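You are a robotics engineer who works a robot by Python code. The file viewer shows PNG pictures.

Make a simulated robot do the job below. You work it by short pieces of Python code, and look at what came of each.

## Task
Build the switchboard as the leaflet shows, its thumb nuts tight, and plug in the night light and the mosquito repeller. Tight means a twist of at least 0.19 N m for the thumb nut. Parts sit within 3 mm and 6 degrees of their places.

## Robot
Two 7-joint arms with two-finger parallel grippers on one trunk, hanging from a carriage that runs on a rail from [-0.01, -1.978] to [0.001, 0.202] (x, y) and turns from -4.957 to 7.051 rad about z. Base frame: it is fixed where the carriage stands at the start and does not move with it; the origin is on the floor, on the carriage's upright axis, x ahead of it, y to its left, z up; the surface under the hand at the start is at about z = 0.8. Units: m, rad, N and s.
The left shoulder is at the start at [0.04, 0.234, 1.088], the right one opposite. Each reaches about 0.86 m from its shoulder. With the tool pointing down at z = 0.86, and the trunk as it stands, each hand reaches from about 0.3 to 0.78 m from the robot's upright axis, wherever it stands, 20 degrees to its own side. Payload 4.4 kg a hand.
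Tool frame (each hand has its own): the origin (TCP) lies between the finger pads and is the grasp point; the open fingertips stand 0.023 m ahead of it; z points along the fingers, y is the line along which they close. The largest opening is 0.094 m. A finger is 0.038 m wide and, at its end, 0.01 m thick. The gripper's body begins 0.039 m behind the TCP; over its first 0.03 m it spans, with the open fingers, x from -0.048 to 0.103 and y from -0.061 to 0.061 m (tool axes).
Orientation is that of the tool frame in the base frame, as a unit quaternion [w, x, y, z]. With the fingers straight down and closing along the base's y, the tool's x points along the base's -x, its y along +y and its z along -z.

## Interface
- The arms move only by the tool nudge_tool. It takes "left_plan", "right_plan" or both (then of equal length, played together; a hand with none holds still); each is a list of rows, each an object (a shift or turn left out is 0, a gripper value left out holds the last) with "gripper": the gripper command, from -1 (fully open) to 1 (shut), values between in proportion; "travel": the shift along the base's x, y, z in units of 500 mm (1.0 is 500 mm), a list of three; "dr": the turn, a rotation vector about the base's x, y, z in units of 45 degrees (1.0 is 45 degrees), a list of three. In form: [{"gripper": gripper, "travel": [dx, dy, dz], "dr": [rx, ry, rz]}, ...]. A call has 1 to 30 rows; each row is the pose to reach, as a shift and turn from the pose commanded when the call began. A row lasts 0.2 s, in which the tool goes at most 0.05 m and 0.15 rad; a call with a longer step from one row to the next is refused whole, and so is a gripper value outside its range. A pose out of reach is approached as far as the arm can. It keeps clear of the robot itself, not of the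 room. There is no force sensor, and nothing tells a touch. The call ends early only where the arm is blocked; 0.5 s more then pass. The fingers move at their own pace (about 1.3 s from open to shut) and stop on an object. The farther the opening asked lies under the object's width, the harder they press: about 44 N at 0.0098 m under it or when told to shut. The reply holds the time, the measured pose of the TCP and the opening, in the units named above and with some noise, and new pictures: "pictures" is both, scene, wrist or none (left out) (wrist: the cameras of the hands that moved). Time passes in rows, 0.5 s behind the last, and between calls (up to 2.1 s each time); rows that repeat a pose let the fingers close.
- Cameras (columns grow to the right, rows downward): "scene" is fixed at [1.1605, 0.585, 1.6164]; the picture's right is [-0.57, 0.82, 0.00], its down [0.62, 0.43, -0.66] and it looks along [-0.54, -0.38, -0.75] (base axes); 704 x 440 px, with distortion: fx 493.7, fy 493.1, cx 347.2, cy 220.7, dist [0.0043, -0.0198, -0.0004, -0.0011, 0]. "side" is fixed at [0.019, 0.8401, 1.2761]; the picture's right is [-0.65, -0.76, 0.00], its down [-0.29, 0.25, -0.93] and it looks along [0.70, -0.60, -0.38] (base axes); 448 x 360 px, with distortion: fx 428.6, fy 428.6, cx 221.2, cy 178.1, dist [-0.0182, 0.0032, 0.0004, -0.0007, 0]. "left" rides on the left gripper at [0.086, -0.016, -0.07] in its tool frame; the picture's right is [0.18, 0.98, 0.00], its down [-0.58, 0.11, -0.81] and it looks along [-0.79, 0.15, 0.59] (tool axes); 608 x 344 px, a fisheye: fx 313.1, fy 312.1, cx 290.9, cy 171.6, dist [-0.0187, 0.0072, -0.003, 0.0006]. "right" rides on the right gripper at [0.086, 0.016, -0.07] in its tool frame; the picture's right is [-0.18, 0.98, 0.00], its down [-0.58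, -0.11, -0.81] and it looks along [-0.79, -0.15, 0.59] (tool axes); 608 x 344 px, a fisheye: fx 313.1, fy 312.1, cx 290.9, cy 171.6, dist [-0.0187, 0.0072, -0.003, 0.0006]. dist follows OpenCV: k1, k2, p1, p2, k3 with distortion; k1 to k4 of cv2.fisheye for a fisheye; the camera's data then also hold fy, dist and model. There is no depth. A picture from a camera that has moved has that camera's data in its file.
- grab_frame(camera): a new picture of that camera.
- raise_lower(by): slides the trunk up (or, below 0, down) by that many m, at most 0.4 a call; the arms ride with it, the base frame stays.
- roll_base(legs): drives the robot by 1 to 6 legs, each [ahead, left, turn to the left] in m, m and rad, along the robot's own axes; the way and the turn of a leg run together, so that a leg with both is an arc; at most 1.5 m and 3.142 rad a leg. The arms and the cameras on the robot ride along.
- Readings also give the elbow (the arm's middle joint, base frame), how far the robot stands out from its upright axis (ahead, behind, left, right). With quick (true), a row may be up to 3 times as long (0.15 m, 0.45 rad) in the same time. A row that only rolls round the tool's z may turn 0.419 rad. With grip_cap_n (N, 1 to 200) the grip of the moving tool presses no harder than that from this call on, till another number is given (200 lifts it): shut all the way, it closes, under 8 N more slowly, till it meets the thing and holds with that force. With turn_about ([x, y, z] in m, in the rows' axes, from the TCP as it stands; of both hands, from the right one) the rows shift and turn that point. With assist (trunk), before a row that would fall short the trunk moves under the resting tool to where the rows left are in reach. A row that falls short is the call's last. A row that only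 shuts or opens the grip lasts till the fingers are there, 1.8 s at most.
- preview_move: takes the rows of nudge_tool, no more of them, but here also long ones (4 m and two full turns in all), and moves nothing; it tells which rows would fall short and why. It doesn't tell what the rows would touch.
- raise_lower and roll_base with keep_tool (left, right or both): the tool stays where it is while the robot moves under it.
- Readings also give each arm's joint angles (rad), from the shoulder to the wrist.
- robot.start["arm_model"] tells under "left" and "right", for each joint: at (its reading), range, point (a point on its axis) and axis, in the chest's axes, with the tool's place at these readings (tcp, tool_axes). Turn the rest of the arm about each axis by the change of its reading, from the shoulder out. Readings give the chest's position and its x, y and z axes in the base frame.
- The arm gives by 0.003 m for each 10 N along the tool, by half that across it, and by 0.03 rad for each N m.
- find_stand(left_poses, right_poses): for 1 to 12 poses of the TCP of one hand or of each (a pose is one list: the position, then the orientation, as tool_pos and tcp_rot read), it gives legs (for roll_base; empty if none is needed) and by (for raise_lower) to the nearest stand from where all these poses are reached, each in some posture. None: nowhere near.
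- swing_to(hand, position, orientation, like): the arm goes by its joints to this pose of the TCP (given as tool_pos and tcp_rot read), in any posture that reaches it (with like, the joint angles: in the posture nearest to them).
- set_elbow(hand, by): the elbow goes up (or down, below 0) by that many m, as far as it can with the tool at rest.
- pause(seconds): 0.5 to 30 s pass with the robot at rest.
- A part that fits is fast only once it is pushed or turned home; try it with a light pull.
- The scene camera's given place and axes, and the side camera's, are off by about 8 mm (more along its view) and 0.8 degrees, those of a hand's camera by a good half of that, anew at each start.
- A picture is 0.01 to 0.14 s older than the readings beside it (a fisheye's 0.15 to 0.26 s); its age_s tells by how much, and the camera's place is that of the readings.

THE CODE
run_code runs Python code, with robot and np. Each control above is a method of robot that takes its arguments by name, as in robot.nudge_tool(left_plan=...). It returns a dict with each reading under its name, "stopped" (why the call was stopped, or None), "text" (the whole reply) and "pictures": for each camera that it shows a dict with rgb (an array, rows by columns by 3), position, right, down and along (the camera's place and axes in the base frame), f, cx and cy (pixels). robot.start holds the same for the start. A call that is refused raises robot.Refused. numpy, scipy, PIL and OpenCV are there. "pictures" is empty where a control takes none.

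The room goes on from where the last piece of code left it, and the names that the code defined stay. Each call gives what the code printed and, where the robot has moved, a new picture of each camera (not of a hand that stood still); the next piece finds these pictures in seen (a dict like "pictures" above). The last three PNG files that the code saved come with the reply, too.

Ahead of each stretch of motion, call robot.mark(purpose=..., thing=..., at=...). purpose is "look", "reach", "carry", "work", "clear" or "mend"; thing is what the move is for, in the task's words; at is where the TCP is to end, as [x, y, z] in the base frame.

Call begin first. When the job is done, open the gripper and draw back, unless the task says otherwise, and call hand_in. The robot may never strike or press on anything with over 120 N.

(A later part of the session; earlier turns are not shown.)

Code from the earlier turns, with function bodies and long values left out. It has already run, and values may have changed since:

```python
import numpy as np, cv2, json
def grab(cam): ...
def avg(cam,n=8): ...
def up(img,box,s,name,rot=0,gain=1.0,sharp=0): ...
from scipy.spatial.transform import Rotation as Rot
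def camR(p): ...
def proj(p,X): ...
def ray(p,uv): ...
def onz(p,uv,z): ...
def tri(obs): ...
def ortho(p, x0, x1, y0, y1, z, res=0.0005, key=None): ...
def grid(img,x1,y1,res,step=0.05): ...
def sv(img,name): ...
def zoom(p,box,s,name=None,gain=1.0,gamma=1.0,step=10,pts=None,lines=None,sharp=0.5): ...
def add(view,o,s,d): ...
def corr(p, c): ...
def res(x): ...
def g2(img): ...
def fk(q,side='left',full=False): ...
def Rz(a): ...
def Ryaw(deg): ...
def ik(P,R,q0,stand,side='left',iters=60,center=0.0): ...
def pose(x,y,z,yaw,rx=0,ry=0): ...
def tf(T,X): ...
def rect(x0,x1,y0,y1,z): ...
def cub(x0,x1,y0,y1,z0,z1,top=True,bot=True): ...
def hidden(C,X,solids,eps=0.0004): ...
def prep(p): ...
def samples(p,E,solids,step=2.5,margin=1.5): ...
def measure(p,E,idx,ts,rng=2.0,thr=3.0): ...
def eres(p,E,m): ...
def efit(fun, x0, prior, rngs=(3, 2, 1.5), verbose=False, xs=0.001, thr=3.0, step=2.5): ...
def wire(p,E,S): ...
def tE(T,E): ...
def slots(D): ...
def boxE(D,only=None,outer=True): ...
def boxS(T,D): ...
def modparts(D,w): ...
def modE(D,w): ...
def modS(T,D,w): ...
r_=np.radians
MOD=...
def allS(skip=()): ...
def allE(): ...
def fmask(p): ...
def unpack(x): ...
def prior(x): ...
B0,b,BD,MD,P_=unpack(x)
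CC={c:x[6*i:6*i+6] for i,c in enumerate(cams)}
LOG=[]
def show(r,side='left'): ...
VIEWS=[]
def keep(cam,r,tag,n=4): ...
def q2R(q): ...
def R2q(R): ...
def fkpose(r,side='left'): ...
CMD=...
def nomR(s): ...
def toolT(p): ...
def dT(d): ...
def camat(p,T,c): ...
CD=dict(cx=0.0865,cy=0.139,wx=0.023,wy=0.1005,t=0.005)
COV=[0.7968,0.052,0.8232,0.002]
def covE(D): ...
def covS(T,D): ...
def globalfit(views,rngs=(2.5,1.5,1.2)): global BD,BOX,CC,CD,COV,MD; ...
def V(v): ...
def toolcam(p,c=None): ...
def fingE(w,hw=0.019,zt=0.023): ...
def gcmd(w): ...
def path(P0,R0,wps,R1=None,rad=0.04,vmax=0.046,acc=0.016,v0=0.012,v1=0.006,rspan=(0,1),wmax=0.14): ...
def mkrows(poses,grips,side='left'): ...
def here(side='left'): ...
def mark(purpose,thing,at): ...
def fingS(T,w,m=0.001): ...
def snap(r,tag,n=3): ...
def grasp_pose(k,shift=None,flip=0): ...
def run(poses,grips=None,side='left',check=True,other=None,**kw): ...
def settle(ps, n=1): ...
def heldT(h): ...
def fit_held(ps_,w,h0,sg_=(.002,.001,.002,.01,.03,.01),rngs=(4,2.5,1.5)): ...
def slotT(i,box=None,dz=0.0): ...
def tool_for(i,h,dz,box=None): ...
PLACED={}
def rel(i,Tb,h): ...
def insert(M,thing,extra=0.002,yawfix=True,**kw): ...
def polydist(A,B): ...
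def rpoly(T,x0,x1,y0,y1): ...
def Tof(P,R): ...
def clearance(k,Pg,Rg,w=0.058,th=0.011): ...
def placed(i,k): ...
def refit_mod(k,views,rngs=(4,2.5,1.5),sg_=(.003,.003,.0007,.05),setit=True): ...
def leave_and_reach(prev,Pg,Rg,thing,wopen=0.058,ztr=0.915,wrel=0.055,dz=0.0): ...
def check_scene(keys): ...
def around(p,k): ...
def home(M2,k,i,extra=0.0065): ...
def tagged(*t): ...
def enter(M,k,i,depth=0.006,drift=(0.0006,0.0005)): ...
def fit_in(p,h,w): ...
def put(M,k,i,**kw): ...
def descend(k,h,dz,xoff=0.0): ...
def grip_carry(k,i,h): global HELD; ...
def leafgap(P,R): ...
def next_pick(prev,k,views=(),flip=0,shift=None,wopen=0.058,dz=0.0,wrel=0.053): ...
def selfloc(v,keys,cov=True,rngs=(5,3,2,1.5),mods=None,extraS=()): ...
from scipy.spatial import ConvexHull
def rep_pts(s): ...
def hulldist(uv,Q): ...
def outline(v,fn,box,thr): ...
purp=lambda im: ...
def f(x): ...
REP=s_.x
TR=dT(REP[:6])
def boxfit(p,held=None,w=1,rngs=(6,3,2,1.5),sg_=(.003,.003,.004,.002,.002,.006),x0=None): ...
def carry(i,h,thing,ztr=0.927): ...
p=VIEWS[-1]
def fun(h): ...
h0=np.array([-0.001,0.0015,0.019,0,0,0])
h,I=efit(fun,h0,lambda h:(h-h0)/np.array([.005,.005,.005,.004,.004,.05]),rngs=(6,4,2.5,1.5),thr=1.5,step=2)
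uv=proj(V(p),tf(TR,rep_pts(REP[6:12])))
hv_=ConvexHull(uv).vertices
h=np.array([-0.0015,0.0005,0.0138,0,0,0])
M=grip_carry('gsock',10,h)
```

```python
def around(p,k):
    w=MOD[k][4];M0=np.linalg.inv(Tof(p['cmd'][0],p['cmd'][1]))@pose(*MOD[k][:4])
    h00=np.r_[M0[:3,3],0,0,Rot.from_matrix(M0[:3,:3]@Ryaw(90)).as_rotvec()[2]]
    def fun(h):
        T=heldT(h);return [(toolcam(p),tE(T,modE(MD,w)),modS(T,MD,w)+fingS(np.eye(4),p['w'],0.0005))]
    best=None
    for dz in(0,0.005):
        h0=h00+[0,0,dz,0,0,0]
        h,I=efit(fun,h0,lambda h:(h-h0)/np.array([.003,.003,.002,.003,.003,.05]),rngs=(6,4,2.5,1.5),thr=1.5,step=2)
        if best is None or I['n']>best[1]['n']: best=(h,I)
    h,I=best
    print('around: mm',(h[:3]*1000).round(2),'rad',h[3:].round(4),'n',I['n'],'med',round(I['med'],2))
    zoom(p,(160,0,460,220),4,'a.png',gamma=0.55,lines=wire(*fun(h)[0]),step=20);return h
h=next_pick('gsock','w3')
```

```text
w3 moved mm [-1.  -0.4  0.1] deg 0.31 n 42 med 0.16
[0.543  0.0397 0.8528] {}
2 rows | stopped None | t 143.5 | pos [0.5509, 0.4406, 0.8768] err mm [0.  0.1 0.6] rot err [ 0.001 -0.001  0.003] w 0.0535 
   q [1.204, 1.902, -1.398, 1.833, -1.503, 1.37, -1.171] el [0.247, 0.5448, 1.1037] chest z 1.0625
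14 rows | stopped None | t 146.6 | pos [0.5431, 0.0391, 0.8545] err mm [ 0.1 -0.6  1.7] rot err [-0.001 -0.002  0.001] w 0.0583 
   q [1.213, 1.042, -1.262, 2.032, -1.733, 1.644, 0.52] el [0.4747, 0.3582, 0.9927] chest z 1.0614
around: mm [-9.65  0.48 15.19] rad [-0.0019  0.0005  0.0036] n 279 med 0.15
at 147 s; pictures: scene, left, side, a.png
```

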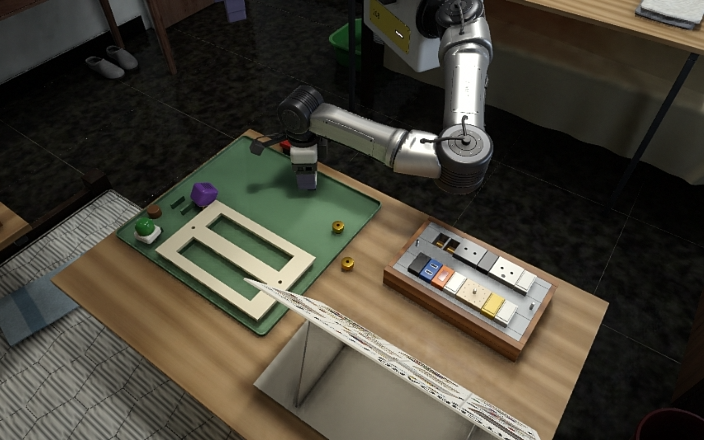

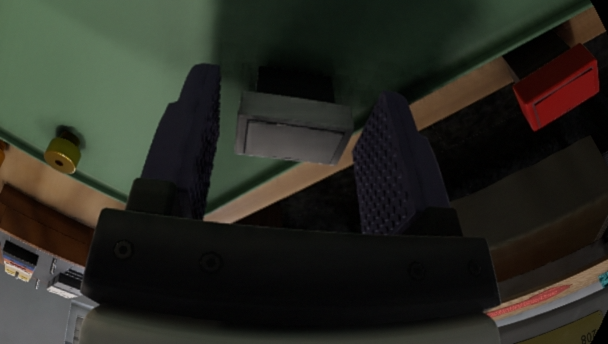

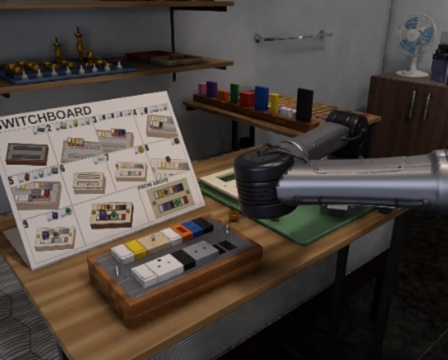

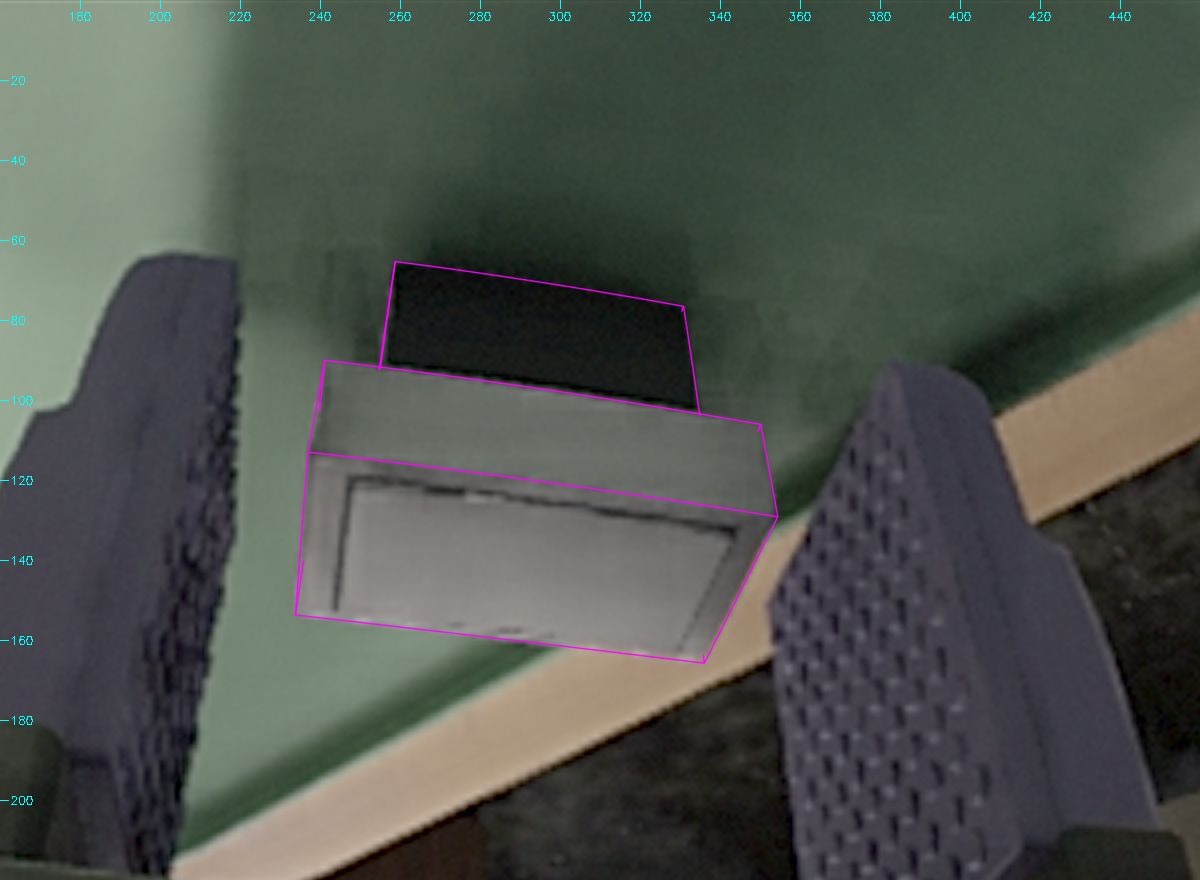

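```python
mark('reach','white switch',CMD['left'][0])
r=robot.set_elbow(hand='left',by=0.09);LOG.append(r);show(r)
M=grip_carry('w3',11,h)
if np.abs(M[:2,3]).max()<0.0025: put(M,'w3',11)
```

```text
stopped: None | t 148.2 | pos [0.5428, 0.0391, 0.855] rot [0.0, 0.892, -0.452, 0.001] w 0.0583 
  q [1.765, 1.035, -1.944, 2.033, -1.576, 1.339, 0.546] el [0.4851, 0.351, 1.0917] chest [-0.0008, 0.0002, 1.0589]
1 rows | stopped None | t 149.6 | pos [0.543, 0.0391, 0.8546] err mm [-0.  -0.6  1.8] rot err [-0.001 -0.002  0.001] w 0.0438 
   q [1.759, 1.035, -1.943, 2.033, -1.578, 1.339, 0.546] el [0.4851, 0.351, 1.0917] chest z 1.0592
held mm [-9.55  0.37 14.22] rad [ 0.0056  0.0041 -0.0018] n 277 med 0.19 sd [0.09 0.03 0.09 1.42 2.11 1.47]
13 rows | stopped None | t 152.5 | pos [0.5495, 0.3952, 0.9057] err mm [0.2 0.5 0.2] rot err [ 0.001 -0.004 -0.002] w 0.0438 
   q [1.936, 1.868, -1.819, 1.929, -1.635, 1.7, -1.038] el [0.2592, 0.5426, 1.0278] chest z 1.0632
held mm [-10.05   0.28  14.9 ] rad [ 0.0058  0.0072 -0.0002] n 298 med 0.19 sd [0.08 0.04 0.08 1.73 1.98 1.94]
box d mm [-1.66 -1.28 -0.37] rad [-0.0003  0.0031 -0.0005] n 646 med 0.27 sd [0.04 0.04 0.05 0.48 0.47 0.34]
in slot frame: top [-0.72 -0.53 43.35] foot [-0.38 -0.63  8.05] rot [-0.0029 -0.0097 -0.0025]
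box by commanded pose [0.5918 0.4662 0.8468] vs [0.5915 0.4653 0.848 ]
correction [-0.06  0.1   0.  ]
5 rows | stopped None | t 153.7 | pos [0.5489, 0.394, 0.8929] err mm [-0.3 -0.8  1.3] rot err [-0.001 -0.001 -0.003] w 0.0438 
   q [1.916, 1.869, -1.845, 1.929, -1.646, 1.656, -1.038] el [0.2552, 0.5441, 1.0292] chest z 1.0632
held mm [-10.09   0.57  14.96] rad [0.0051 0.0074 0.0005] n 235 med 0.17
box d mm [-0.8  -0.76 -0.21] rad [-0.0019  0.0032  0.0009] n 557 med 0.26 sd [0.04 0.04 0.04 0.49 0.43 0.38]
in slot frame: top [-0.83 -0.59 30.16] foot [-0.53 -0.77 -5.14] rot [-0.005  -0.0087 -0.0021]
entered True
6 rows | stopped None | t 155.0 | pos [0.5511, 0.3953, 0.8759] err mm [ 1.1 -0.1  6.9] rot err [-0.    -0.003 -0.003] w 0.0438 
   q [1.939, 1.873, -1.913, 1.923, -1.667, 1.618, -1.042] el [0.2585, 0.5435, 1.0243] chest z 1.0646
held mm [-9.75  0.44 14.43] rad [0.0054 0.0072 0.0003] n 230 med 0.14
box d mm [ 0.15 -0.86 -0.71] rad [ 0.0024 -0.0044  0.0006] n 474 med 0.29 sd [0.03 0.03 0.04 0.5  0.52 0.51]
in slot frame: top [ 0.14  0.65 13.04] foot [  0.28   0.26 -22.25] rot [-0.0113 -0.0041 -0.002 ]
HOME
at 155 s; pictures: scene, left, side, c.png, a.png, b.png
```

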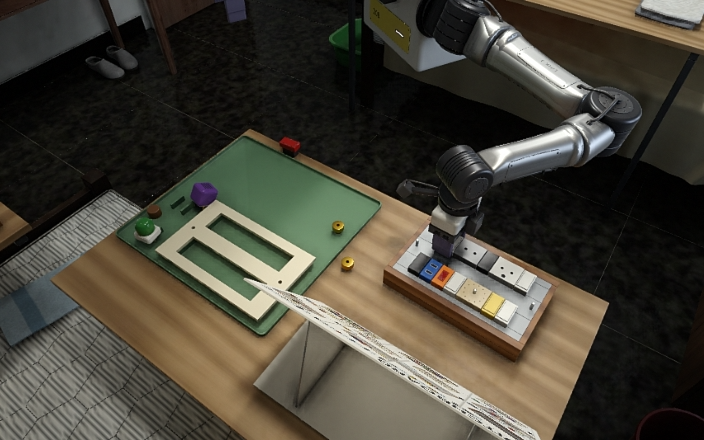

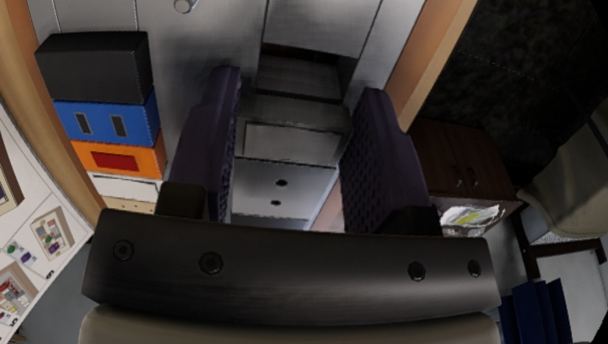

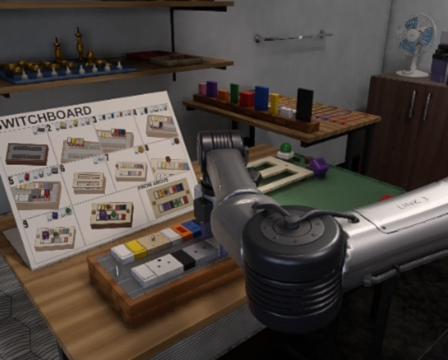

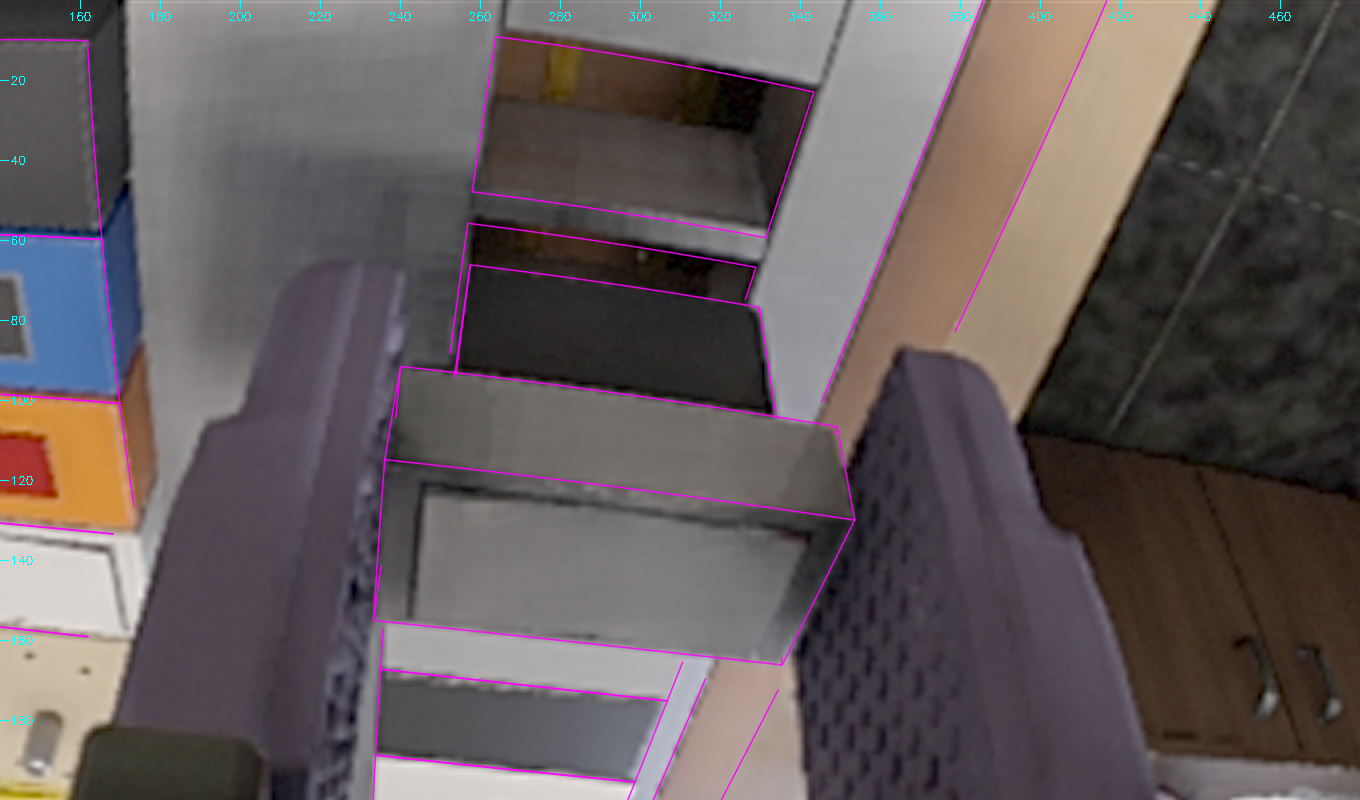

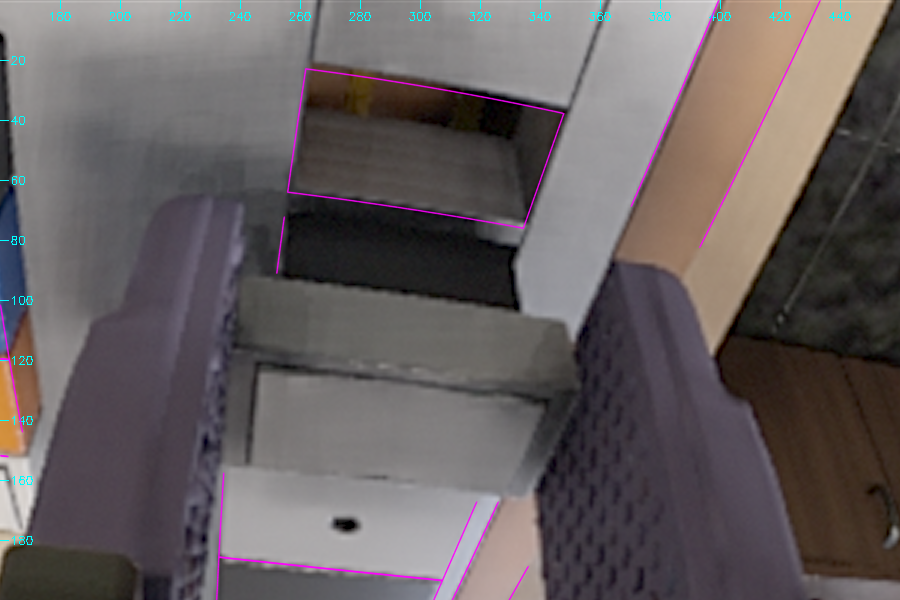

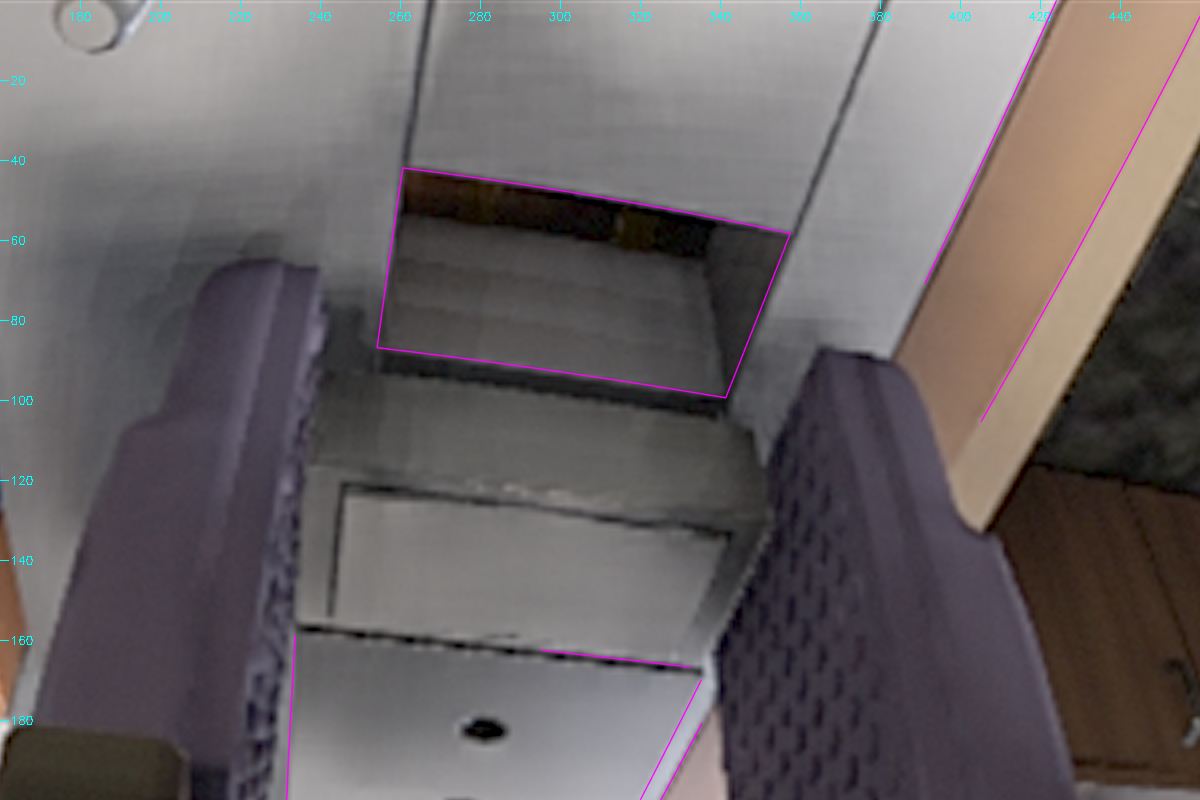

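```python
h=next_pick('w3','red',flip=-180,wopen=0.060)
```

```text
red moved mm [-0.7 -0.6  0.1] deg -0.92 n 44 med 0.13
[ 0.4678 -0.0677  0.8487] {}
2 rows | stopped None | t 155.9 | pos [0.5491, 0.3957, 0.8757] err mm [-0.9  0.3 -0.2] rot err [-0.001  0.001 -0.001] w 0.0528 
   q [1.936, 1.873, -1.906, 1.922, -1.665, 1.621, -1.04] el [0.2593, 0.5415, 1.029] chest z 1.0637
18 rows | stopped None | t 159.8 | pos [0.4688, -0.0675, 0.8481] err mm [ 1.   0.2 -0.6] rot err [ 0.002  0.    -0.001] w 0.0598 
   q [1.705, 0.73, -1.902, 2.072, -1.599, 1.314, -1.213] el [0.5182, 0.2417, 1.0957] chest z 1.0642
around: mm [-9.8  -0.33 15.83] rad [ 0.0073 -0.0005  3.1474] n 267 med 0.11
at 160 s; pictures: scene, left, side, a.png
```

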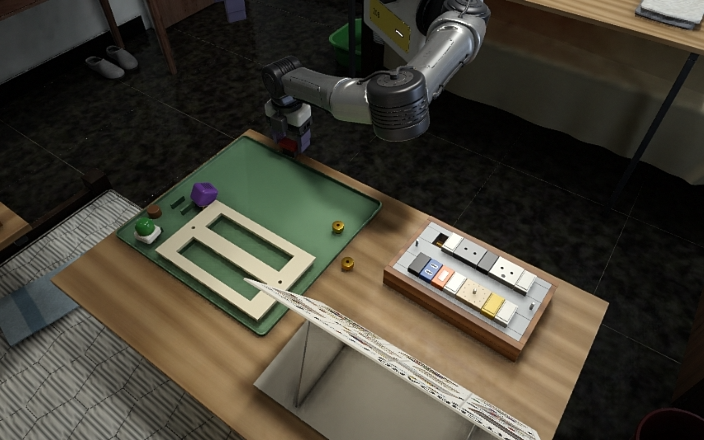

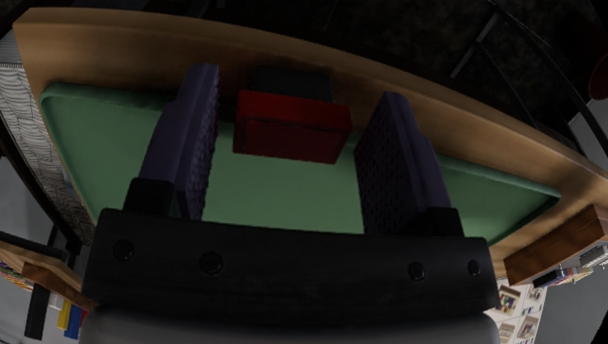

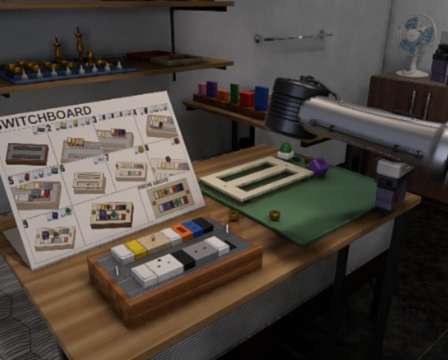

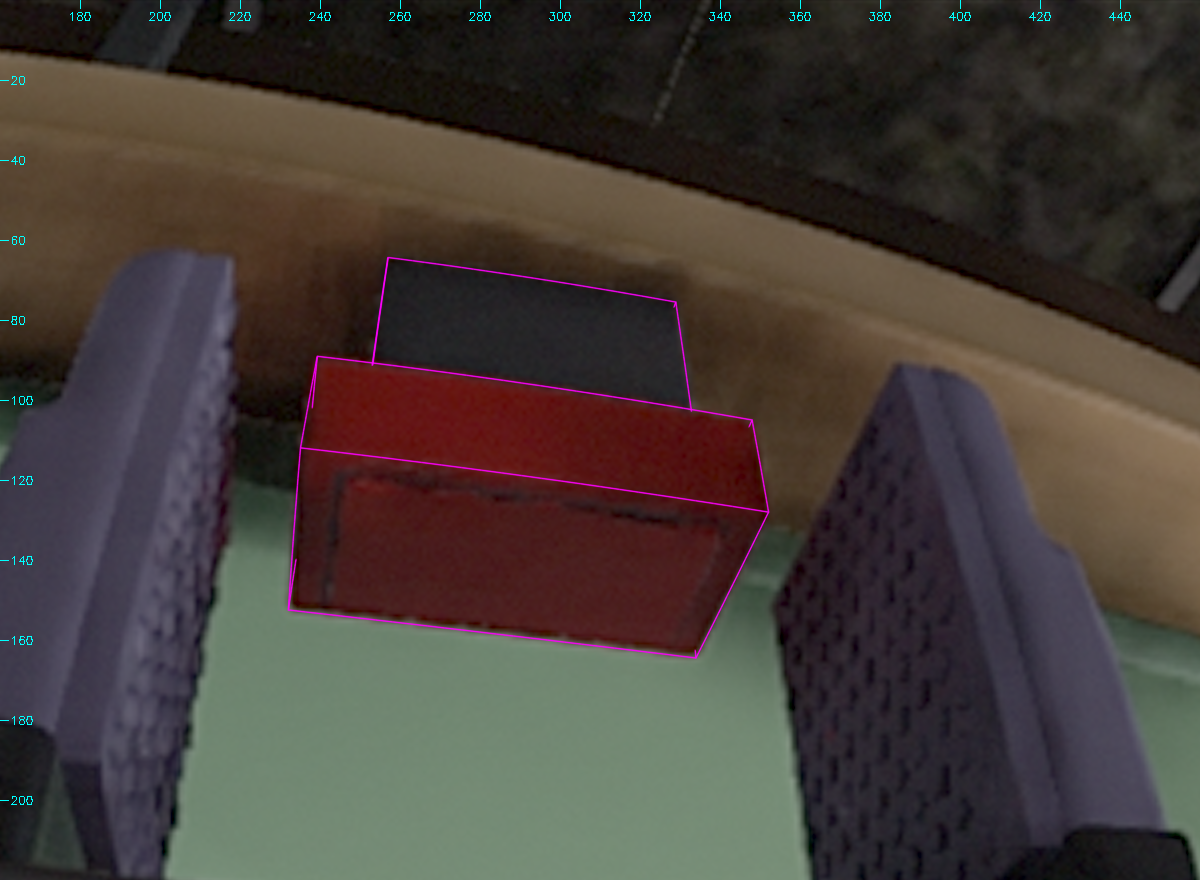

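```python
h[5]-=np.pi
M=grip_carry('red',12,h)
if np.abs(M[:2,3]).max()<0.0025: put(M,'red',12)
```

```text
1 rows | stopped None | t 161.1 | pos [0.4689, -0.0676, 0.8482] err mm [ 1.1  0.1 -0.5] rot err [ 0.     0.    -0.001] w 0.0441 
   q [1.705, 0.73, -1.902, 2.072, -1.599, 1.314, -1.213] el [0.5182, 0.2417, 1.0957] chest z 1.0642
held mm [-9.78  0.2  14.57] rad [0.0024 0.0083 0.0001] n 264 med 0.11 sd [0.12 0.03 0.1  1.42 2.1  1.55]
17 rows | stopped None | t 164.8 | pos [0.5475, 0.3691, 0.9061] err mm [-0.9 -0.4  0.3] rot err [ 0.003 -0.     0.001] w 0.0441 
   q [1.801, 1.827, -1.74, 1.974, -1.606, 1.646, -0.955] el [0.2696, 0.5409, 1.047] chest z 1.0658
held mm [-9.36  0.25 14.26] rad [0.0032 0.0049 0.0018] n 305 med 0.16 sd [0.09 0.04 0.08 1.65 1.92 1.94]
box d mm [-0.89 -0.69  0.84] rad [-0.0006  0.0039 -0.0003] n 535 med 0.29 sd [0.06 0.06 0.06 0.56 0.49 0.41]
in slot frame: top [-0.75 -1.77 44.93] foot [-0.62 -1.73  9.63] rot [ 0.0011 -0.0035 -0.0009]
box by commanded pose [0.5923 0.4663 0.8461] vs [0.5915 0.4653 0.848 ]
correction [0.12 1.24 0.  ]
5 rows | stopped None | t 166.1 | pos [0.5496, 0.3719, 0.8918] err mm [1.1 1.1 0.8] rot err [0.001 0.001 0.   ] w 0.0441 
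   q [1.78, 1.827, -1.765, 1.969, -1.618, 1.6, -0.96] el [0.2671, 0.5411, 1.0467] chest z 1.0658
held mm [-9.63  0.29 14.45] rad [0.0035 0.0052 0.0017] n 215 med 0.15
box d mm [-1.05  0.16 -0.3 ] rad [ 0.005  -0.002   0.0017] n 499 med 0.35 sd [0.03 0.06 0.05 0.56 0.63 0.45]
in slot frame: top [ 0.29  0.59 29.36] foot [ 0.22  0.42 -5.94] rot [-0.0049  0.0021  0.0009]
entered True
6 rows | stopped None | t 167.4 | pos [0.5491, 0.371, 0.8741] err mm [0.6 0.5 5.7] rot err [0.004 0.001 0.   ] w 0.0441 
   q [1.749, 1.824, -1.792, 1.967, -1.634, 1.548, -0.955] el [0.2708, 0.543, 1.0455] chest z 1.0641
held mm [-9.6   0.26 14.24] rad [0.0034 0.005  0.0017] n 167 med 0.16
box d mm [-0.5  -0.83  0.44] rad [ 0.0015 -0.0014  0.0014] n 406 med 0.29 sd [0.02 0.05 0.04 0.55 0.55 0.46]
in slot frame: top [ 0.15  0.89 12.94] foot [  0.16   0.85 -22.36] rot [-0.0012 -0.0003  0.0004]
HOME
at 167 s; pictures: scene, left, side, c.png, a.png, b.png
```

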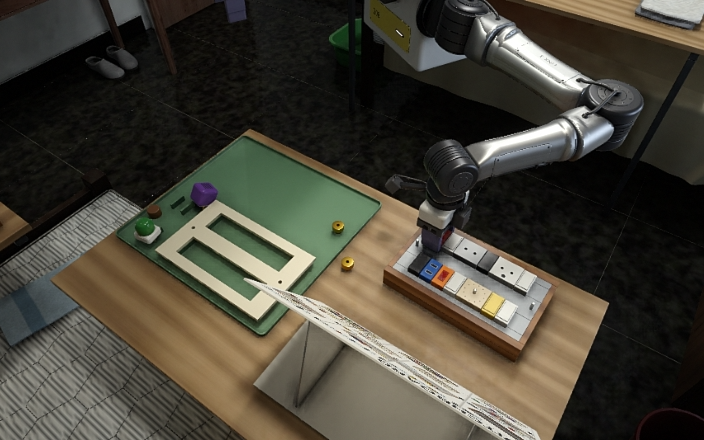

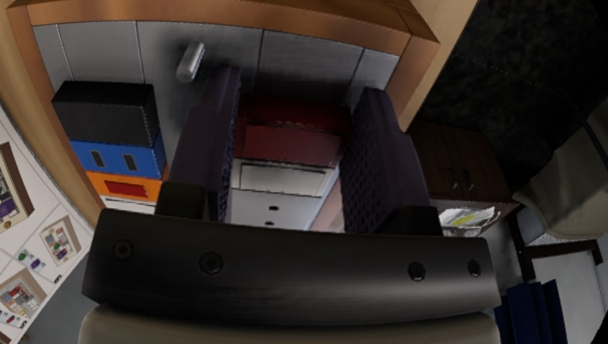

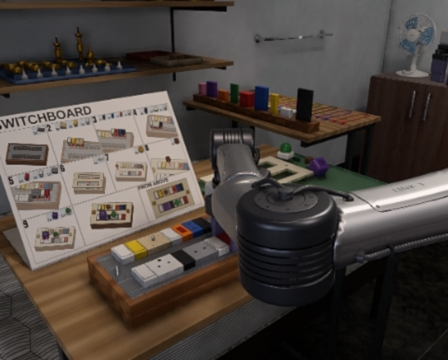

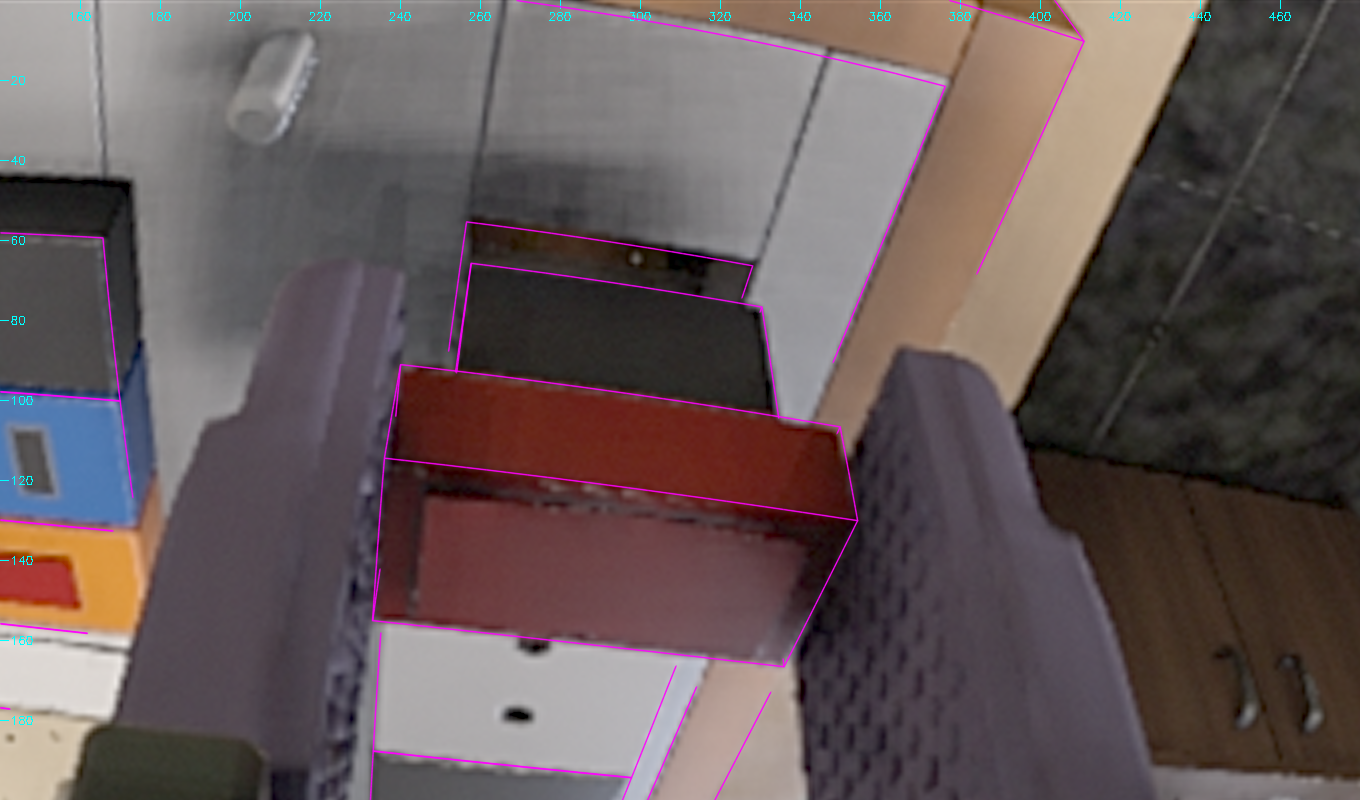

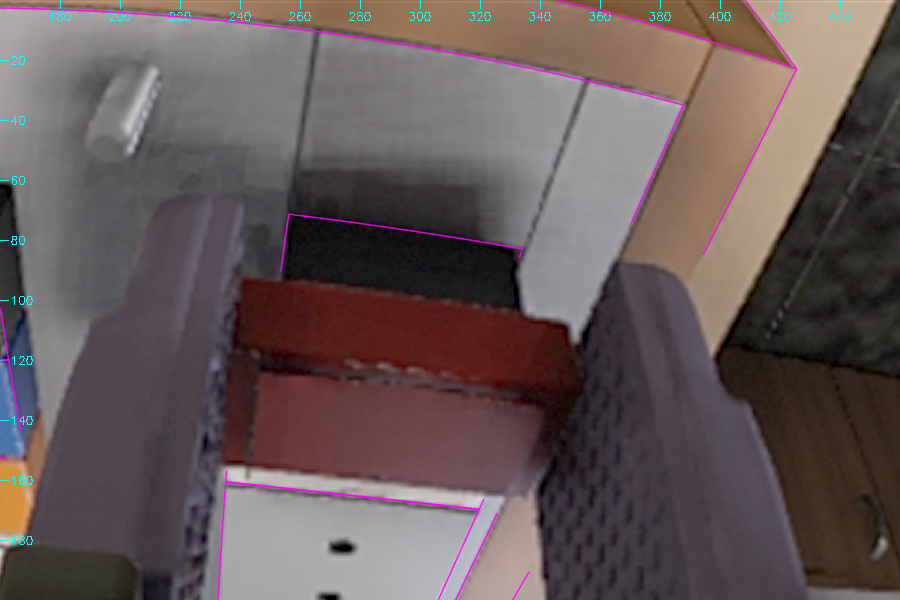

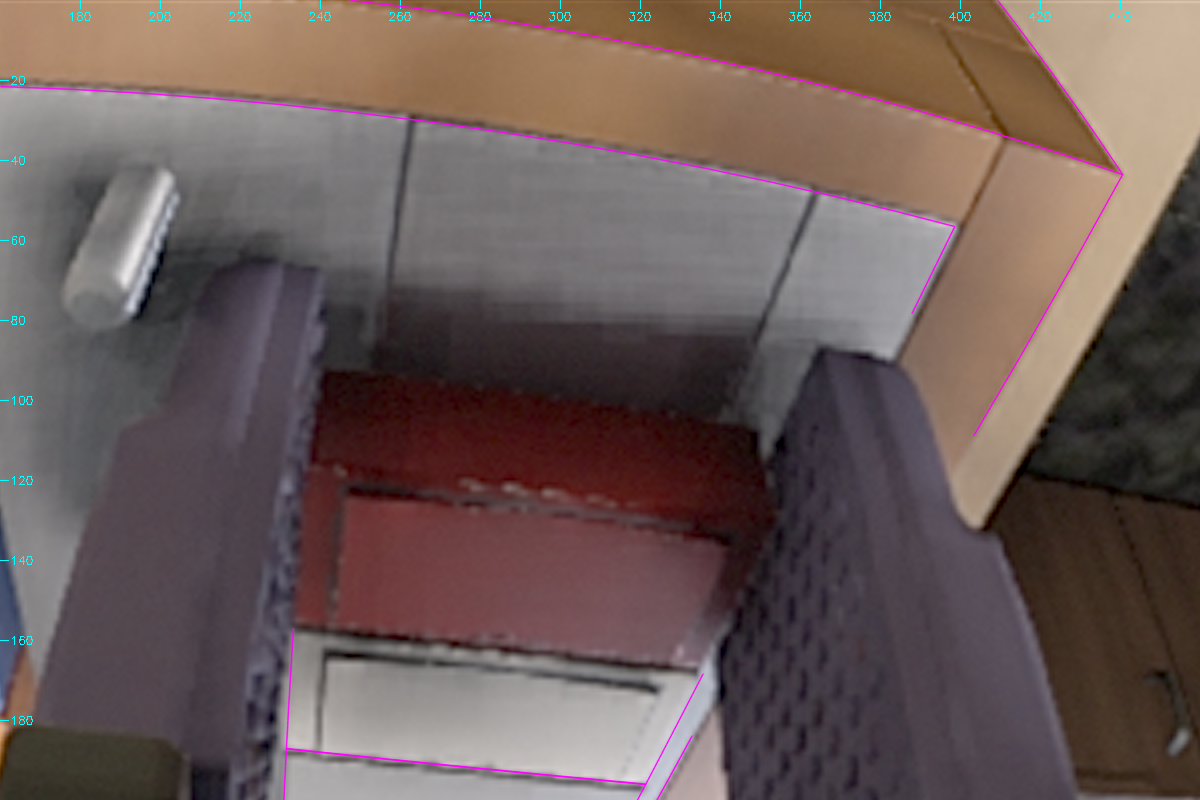

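```python
def viewbox(tag,upto):
    global PLACED
    q=tagged(tag)[-1];full=dict(PLACED);PLACED={i:k for i,k in full.items() if i<upto}
    try: Tb,_=boxfit(q,None if 'h' not in q else q['h'],1)
    finally: PLACED=full
    return q,Tb
def incam(q,Tb):
    # the camera in the box's frame
    return camat(q,np.linalg.inv(Tb),CC['left'])
def circ(c,r,z,n=16):
    a=np.linspace(0,2*np.pi,n+1);P=np.stack([c[0]+r*np.cos(a),c[1]+r*np.sin(a),np.full(n+1,z)],1);return P
BV=[]
for tg,u in(('home slot5',5),('home slot6',6),('home slot12',12),('hover slot12',12)):
    q,Tb=viewbox(tg,u);BV.append(incam(q,Tb))
print(tri([(BV[0],np.array([453.5,57.5])),(BV[1],np.array([422.2,110.3])),(BV[2],np.array([183.5,76.5])),(BV[3],np.array([204.5,30.5]))]))
ims=[]
for q,b in zip(BV,[(420,10,480,70),(385,65,445,125),(160,30,220,90),(180,0,240,60)]):
    ims.append(zoom(q,b,7,gamma=0.7,lines=[proj(q,circ((0,-0.1185),0.0025,z)) for z in(0,0.015)]))
sv(np.hstack(ims),'a.png')
q=tagged('around w1')[0];qv=V(q)
Tc_=pose(*COV)
ims=[zoom(q,(30,165,130,235),8,gamma=0.8,lines=wire(qv,tE(Tc_,covE(CD)),covS(Tc_,CD))+[proj(qv,tf(Tc_,circ((0,0.1185),0.003,0)))])]
q=tagged('around wsock')[0];selfloc(q,['gsock','k1'],mods={'gsock':[0.5976,-0.1555,0.8393,-0.003,2],'k1':[0.530,-0.123,0.8393,r_(62),1]});qv=V(q)
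ims.append(zoom(q,(30,150,130,220),8,gamma=0.8,lines=wire(qv,tE(Tc_,covE(CD)),covS(Tc_,CD))+[proj(qv,tf(Tc_,circ((0,-0.1185),0.003,0)))]))
sv(np.hstack(ims),'b.png')
```

```text
box d mm [-0.37  0.46  0.58] rad [-0.0001 -0.0003  0.003 ] n 551 med 0.27 sd [0.04 0.03 0.05 0.51 0.49 0.41]
box d mm [ 0.32  0.75 -0.99] rad [0.0055 0.0006 0.0049] n 429 med 0.31 sd [0.04 0.07 0.06 0.66 0.68 0.54]
box d mm [-0.5  -0.83  0.44] rad [ 0.0015 -0.0014  0.0014] n 440 med 0.27 sd [0.02 0.05 0.03 0.54 0.55 0.46]
box d mm [-0.89 -0.69  0.84] rad [-0.0006  0.0039 -0.0003] n 535 med 0.29 sd [0.06 0.06 0.06 0.56 0.49 0.41]
(array([-0.0004, -0.1175,  0.0169]), [array([-0.3, -1. ]), array([ 0.9, -0.5]), array([ 1.1, -0.6]), array([-1.3,  1.8])])
around wsock [-0.0008 -0.0015 -0.0003 -0.0013 -0.0022 -0.0006] 282 0.17
at 167 s; pictures: a.png, b.png
```

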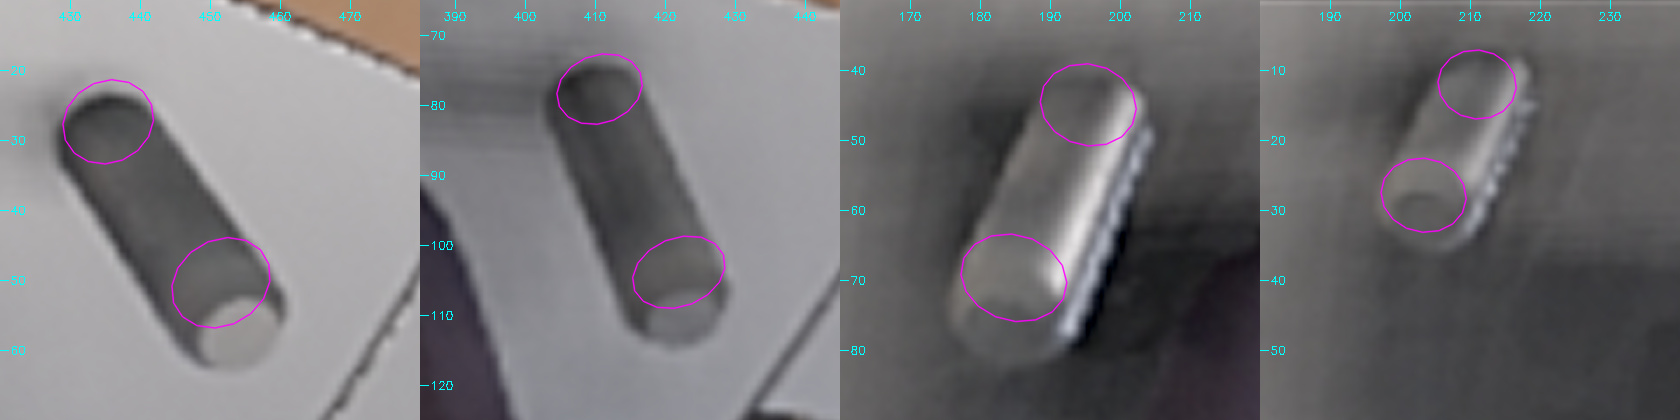

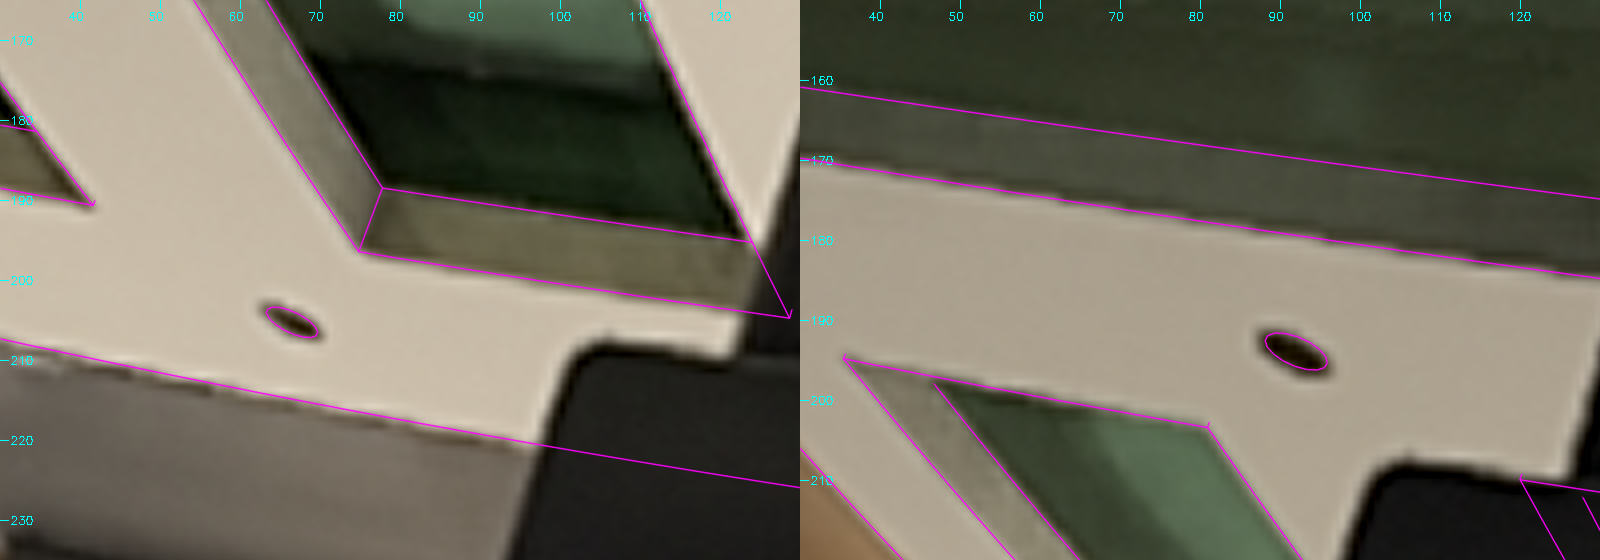

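```python
Tc_=pose(*COV);Pg=tf(Tc_,[0,0.019,0]);Pg[2]=0.8272+0.018;Rg=Ryaw(90+np.degrees(COV[3]));print(Pg)
r=leave_and_reach('red switch',Pg,Rg,'cover plate',wopen=0.048,wrel=0.051)
p=snap(r,'around cover')
def covT(h):
    T=np.eye(4);T[:3,:3]=Rot.from_rotvec(h[3:6]).as_matrix()@(Ryaw(90).T);T[:3,3]=h[:3];return T
def fit_cov(p,h0,sg_=(.003,.002,.003,.004,.004,.01),rngs=(6,4,2.5,1.5),extra=()):
    h0=np.array(h0,float)
    def fun(h):
        T=covT(h);return [(toolcam(p),tE(T,covE(CD)),covS(T,CD)+fingS(np.eye(4),p['w']+0.001,0.0007)+list(extra))]
    h,I=efit(fun,h0,lambda h:(h-h0)/sg_,rngs=rngs,thr=2,step=3)
    print('cover in hand mm',(h[:3]*1000).round(2),'rad',h[3:].round(4),'n',I['n'],'med',round(I['med'],2),'sd',(I['sd']*1000).round(2));return h,fun(h)[0]
hc,L=fit_cov(p,[0.019,0,0.019,0,0,0])
zoom(p,(0,0,608,240),2.8,'a.png',gamma=0.7,lines=wire(*L),step=20)
```

```text
[0.7957 0.0745 0.8452]
2 rows | stopped None | t 168.4 | pos [0.5485, 0.3696, 0.8741] err mm [ 0.  -0.9  0. ] rot err [-0.    -0.003  0.   ] w 0.0507 
   q [1.749, 1.826, -1.791, 1.965, -1.632, 1.543, -0.96] el [0.2705, 0.5406, 1.0469] chest z 1.0666
14 rows | stopped None | t 171.4 | pos [0.7956, 0.0746, 0.8449] err mm [-0.1  0.1 -0.3] rot err [-0.001 -0.001 -0.003] w 0.0477 
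   q [1.531, 0.731, -1.707, 0.874, -1.487, 1.428, -0.937] el [0.518, 0.2412, 1.0511] chest z 1.0675
cover in hand mm [19.38  0.58 19.  ] rad [-0.0006  0.0003 -0.0048] n 305 med 0.21 sd [0.16 0.02 0.03 0.46 0.72 0.37]
at 171 s; pictures: scene, left, side, a.png
```

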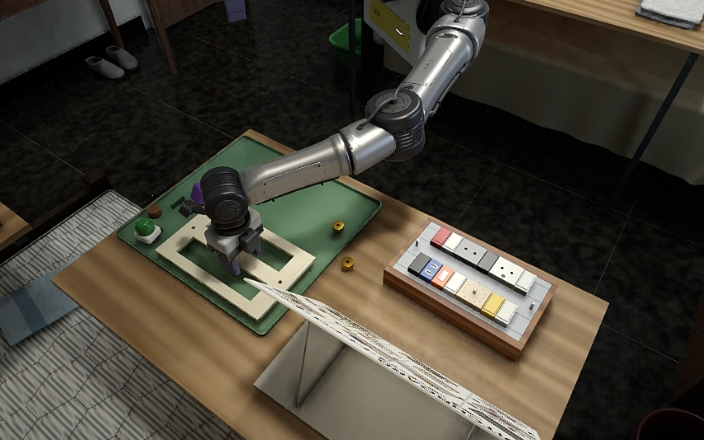

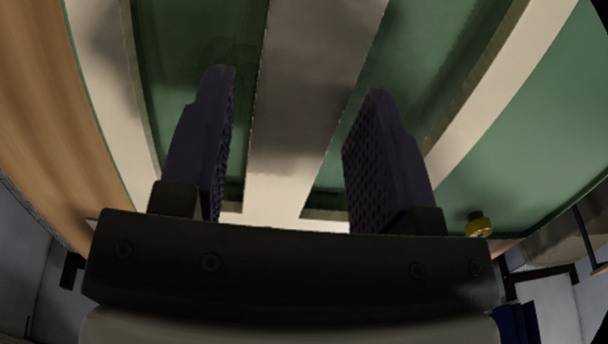

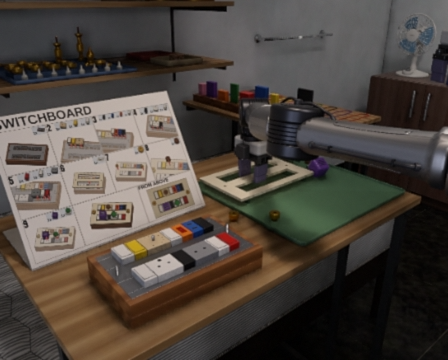

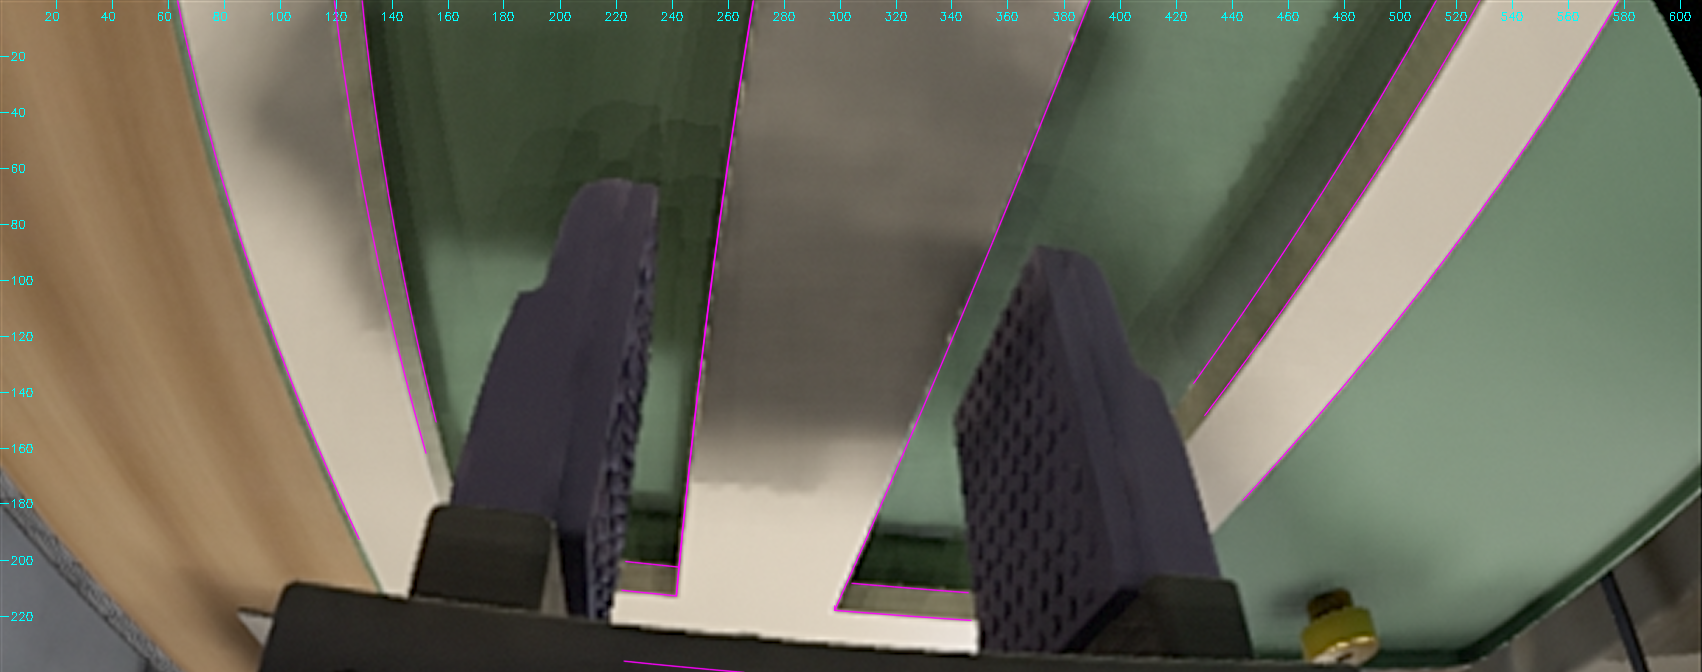

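```python
P0,R0=here();P1=P0+[-0.0004,0,-0.0008]
mark('reach','cover plate',P1)
r=run([(P1,R0),(P1,R0)],[CMD['left'][2],1.0],check=False)
p=snap(r,'grip cover')
hc,L=fit_cov(p,[0.0193,0,0.0178,0,0,0])
zoom(p,(140,20,460,240),5,'a.png',gamma=0.7,lines=wire(*L),step=20)
```

```text
2 rows | stopped None | t 172.7 | pos [0.7955, 0.0749, 0.845] err mm [0.2 0.4 0.6] rot err [0.    0.    0.003] w 0.0328 
   q [1.529, 0.735, -1.707, 0.881, -1.489, 1.424, -0.929] el [0.5194, 0.2427, 1.0505] chest z 1.0675
cover in hand mm [20.73 -0.01 17.48] rad [-0.0042 -0.0017  0.0016] n 290 med 0.16 sd [0.18 0.03 0.02 0.49 0.58 0.38]
at 173 s; pictures: scene, left, side, a.png
```

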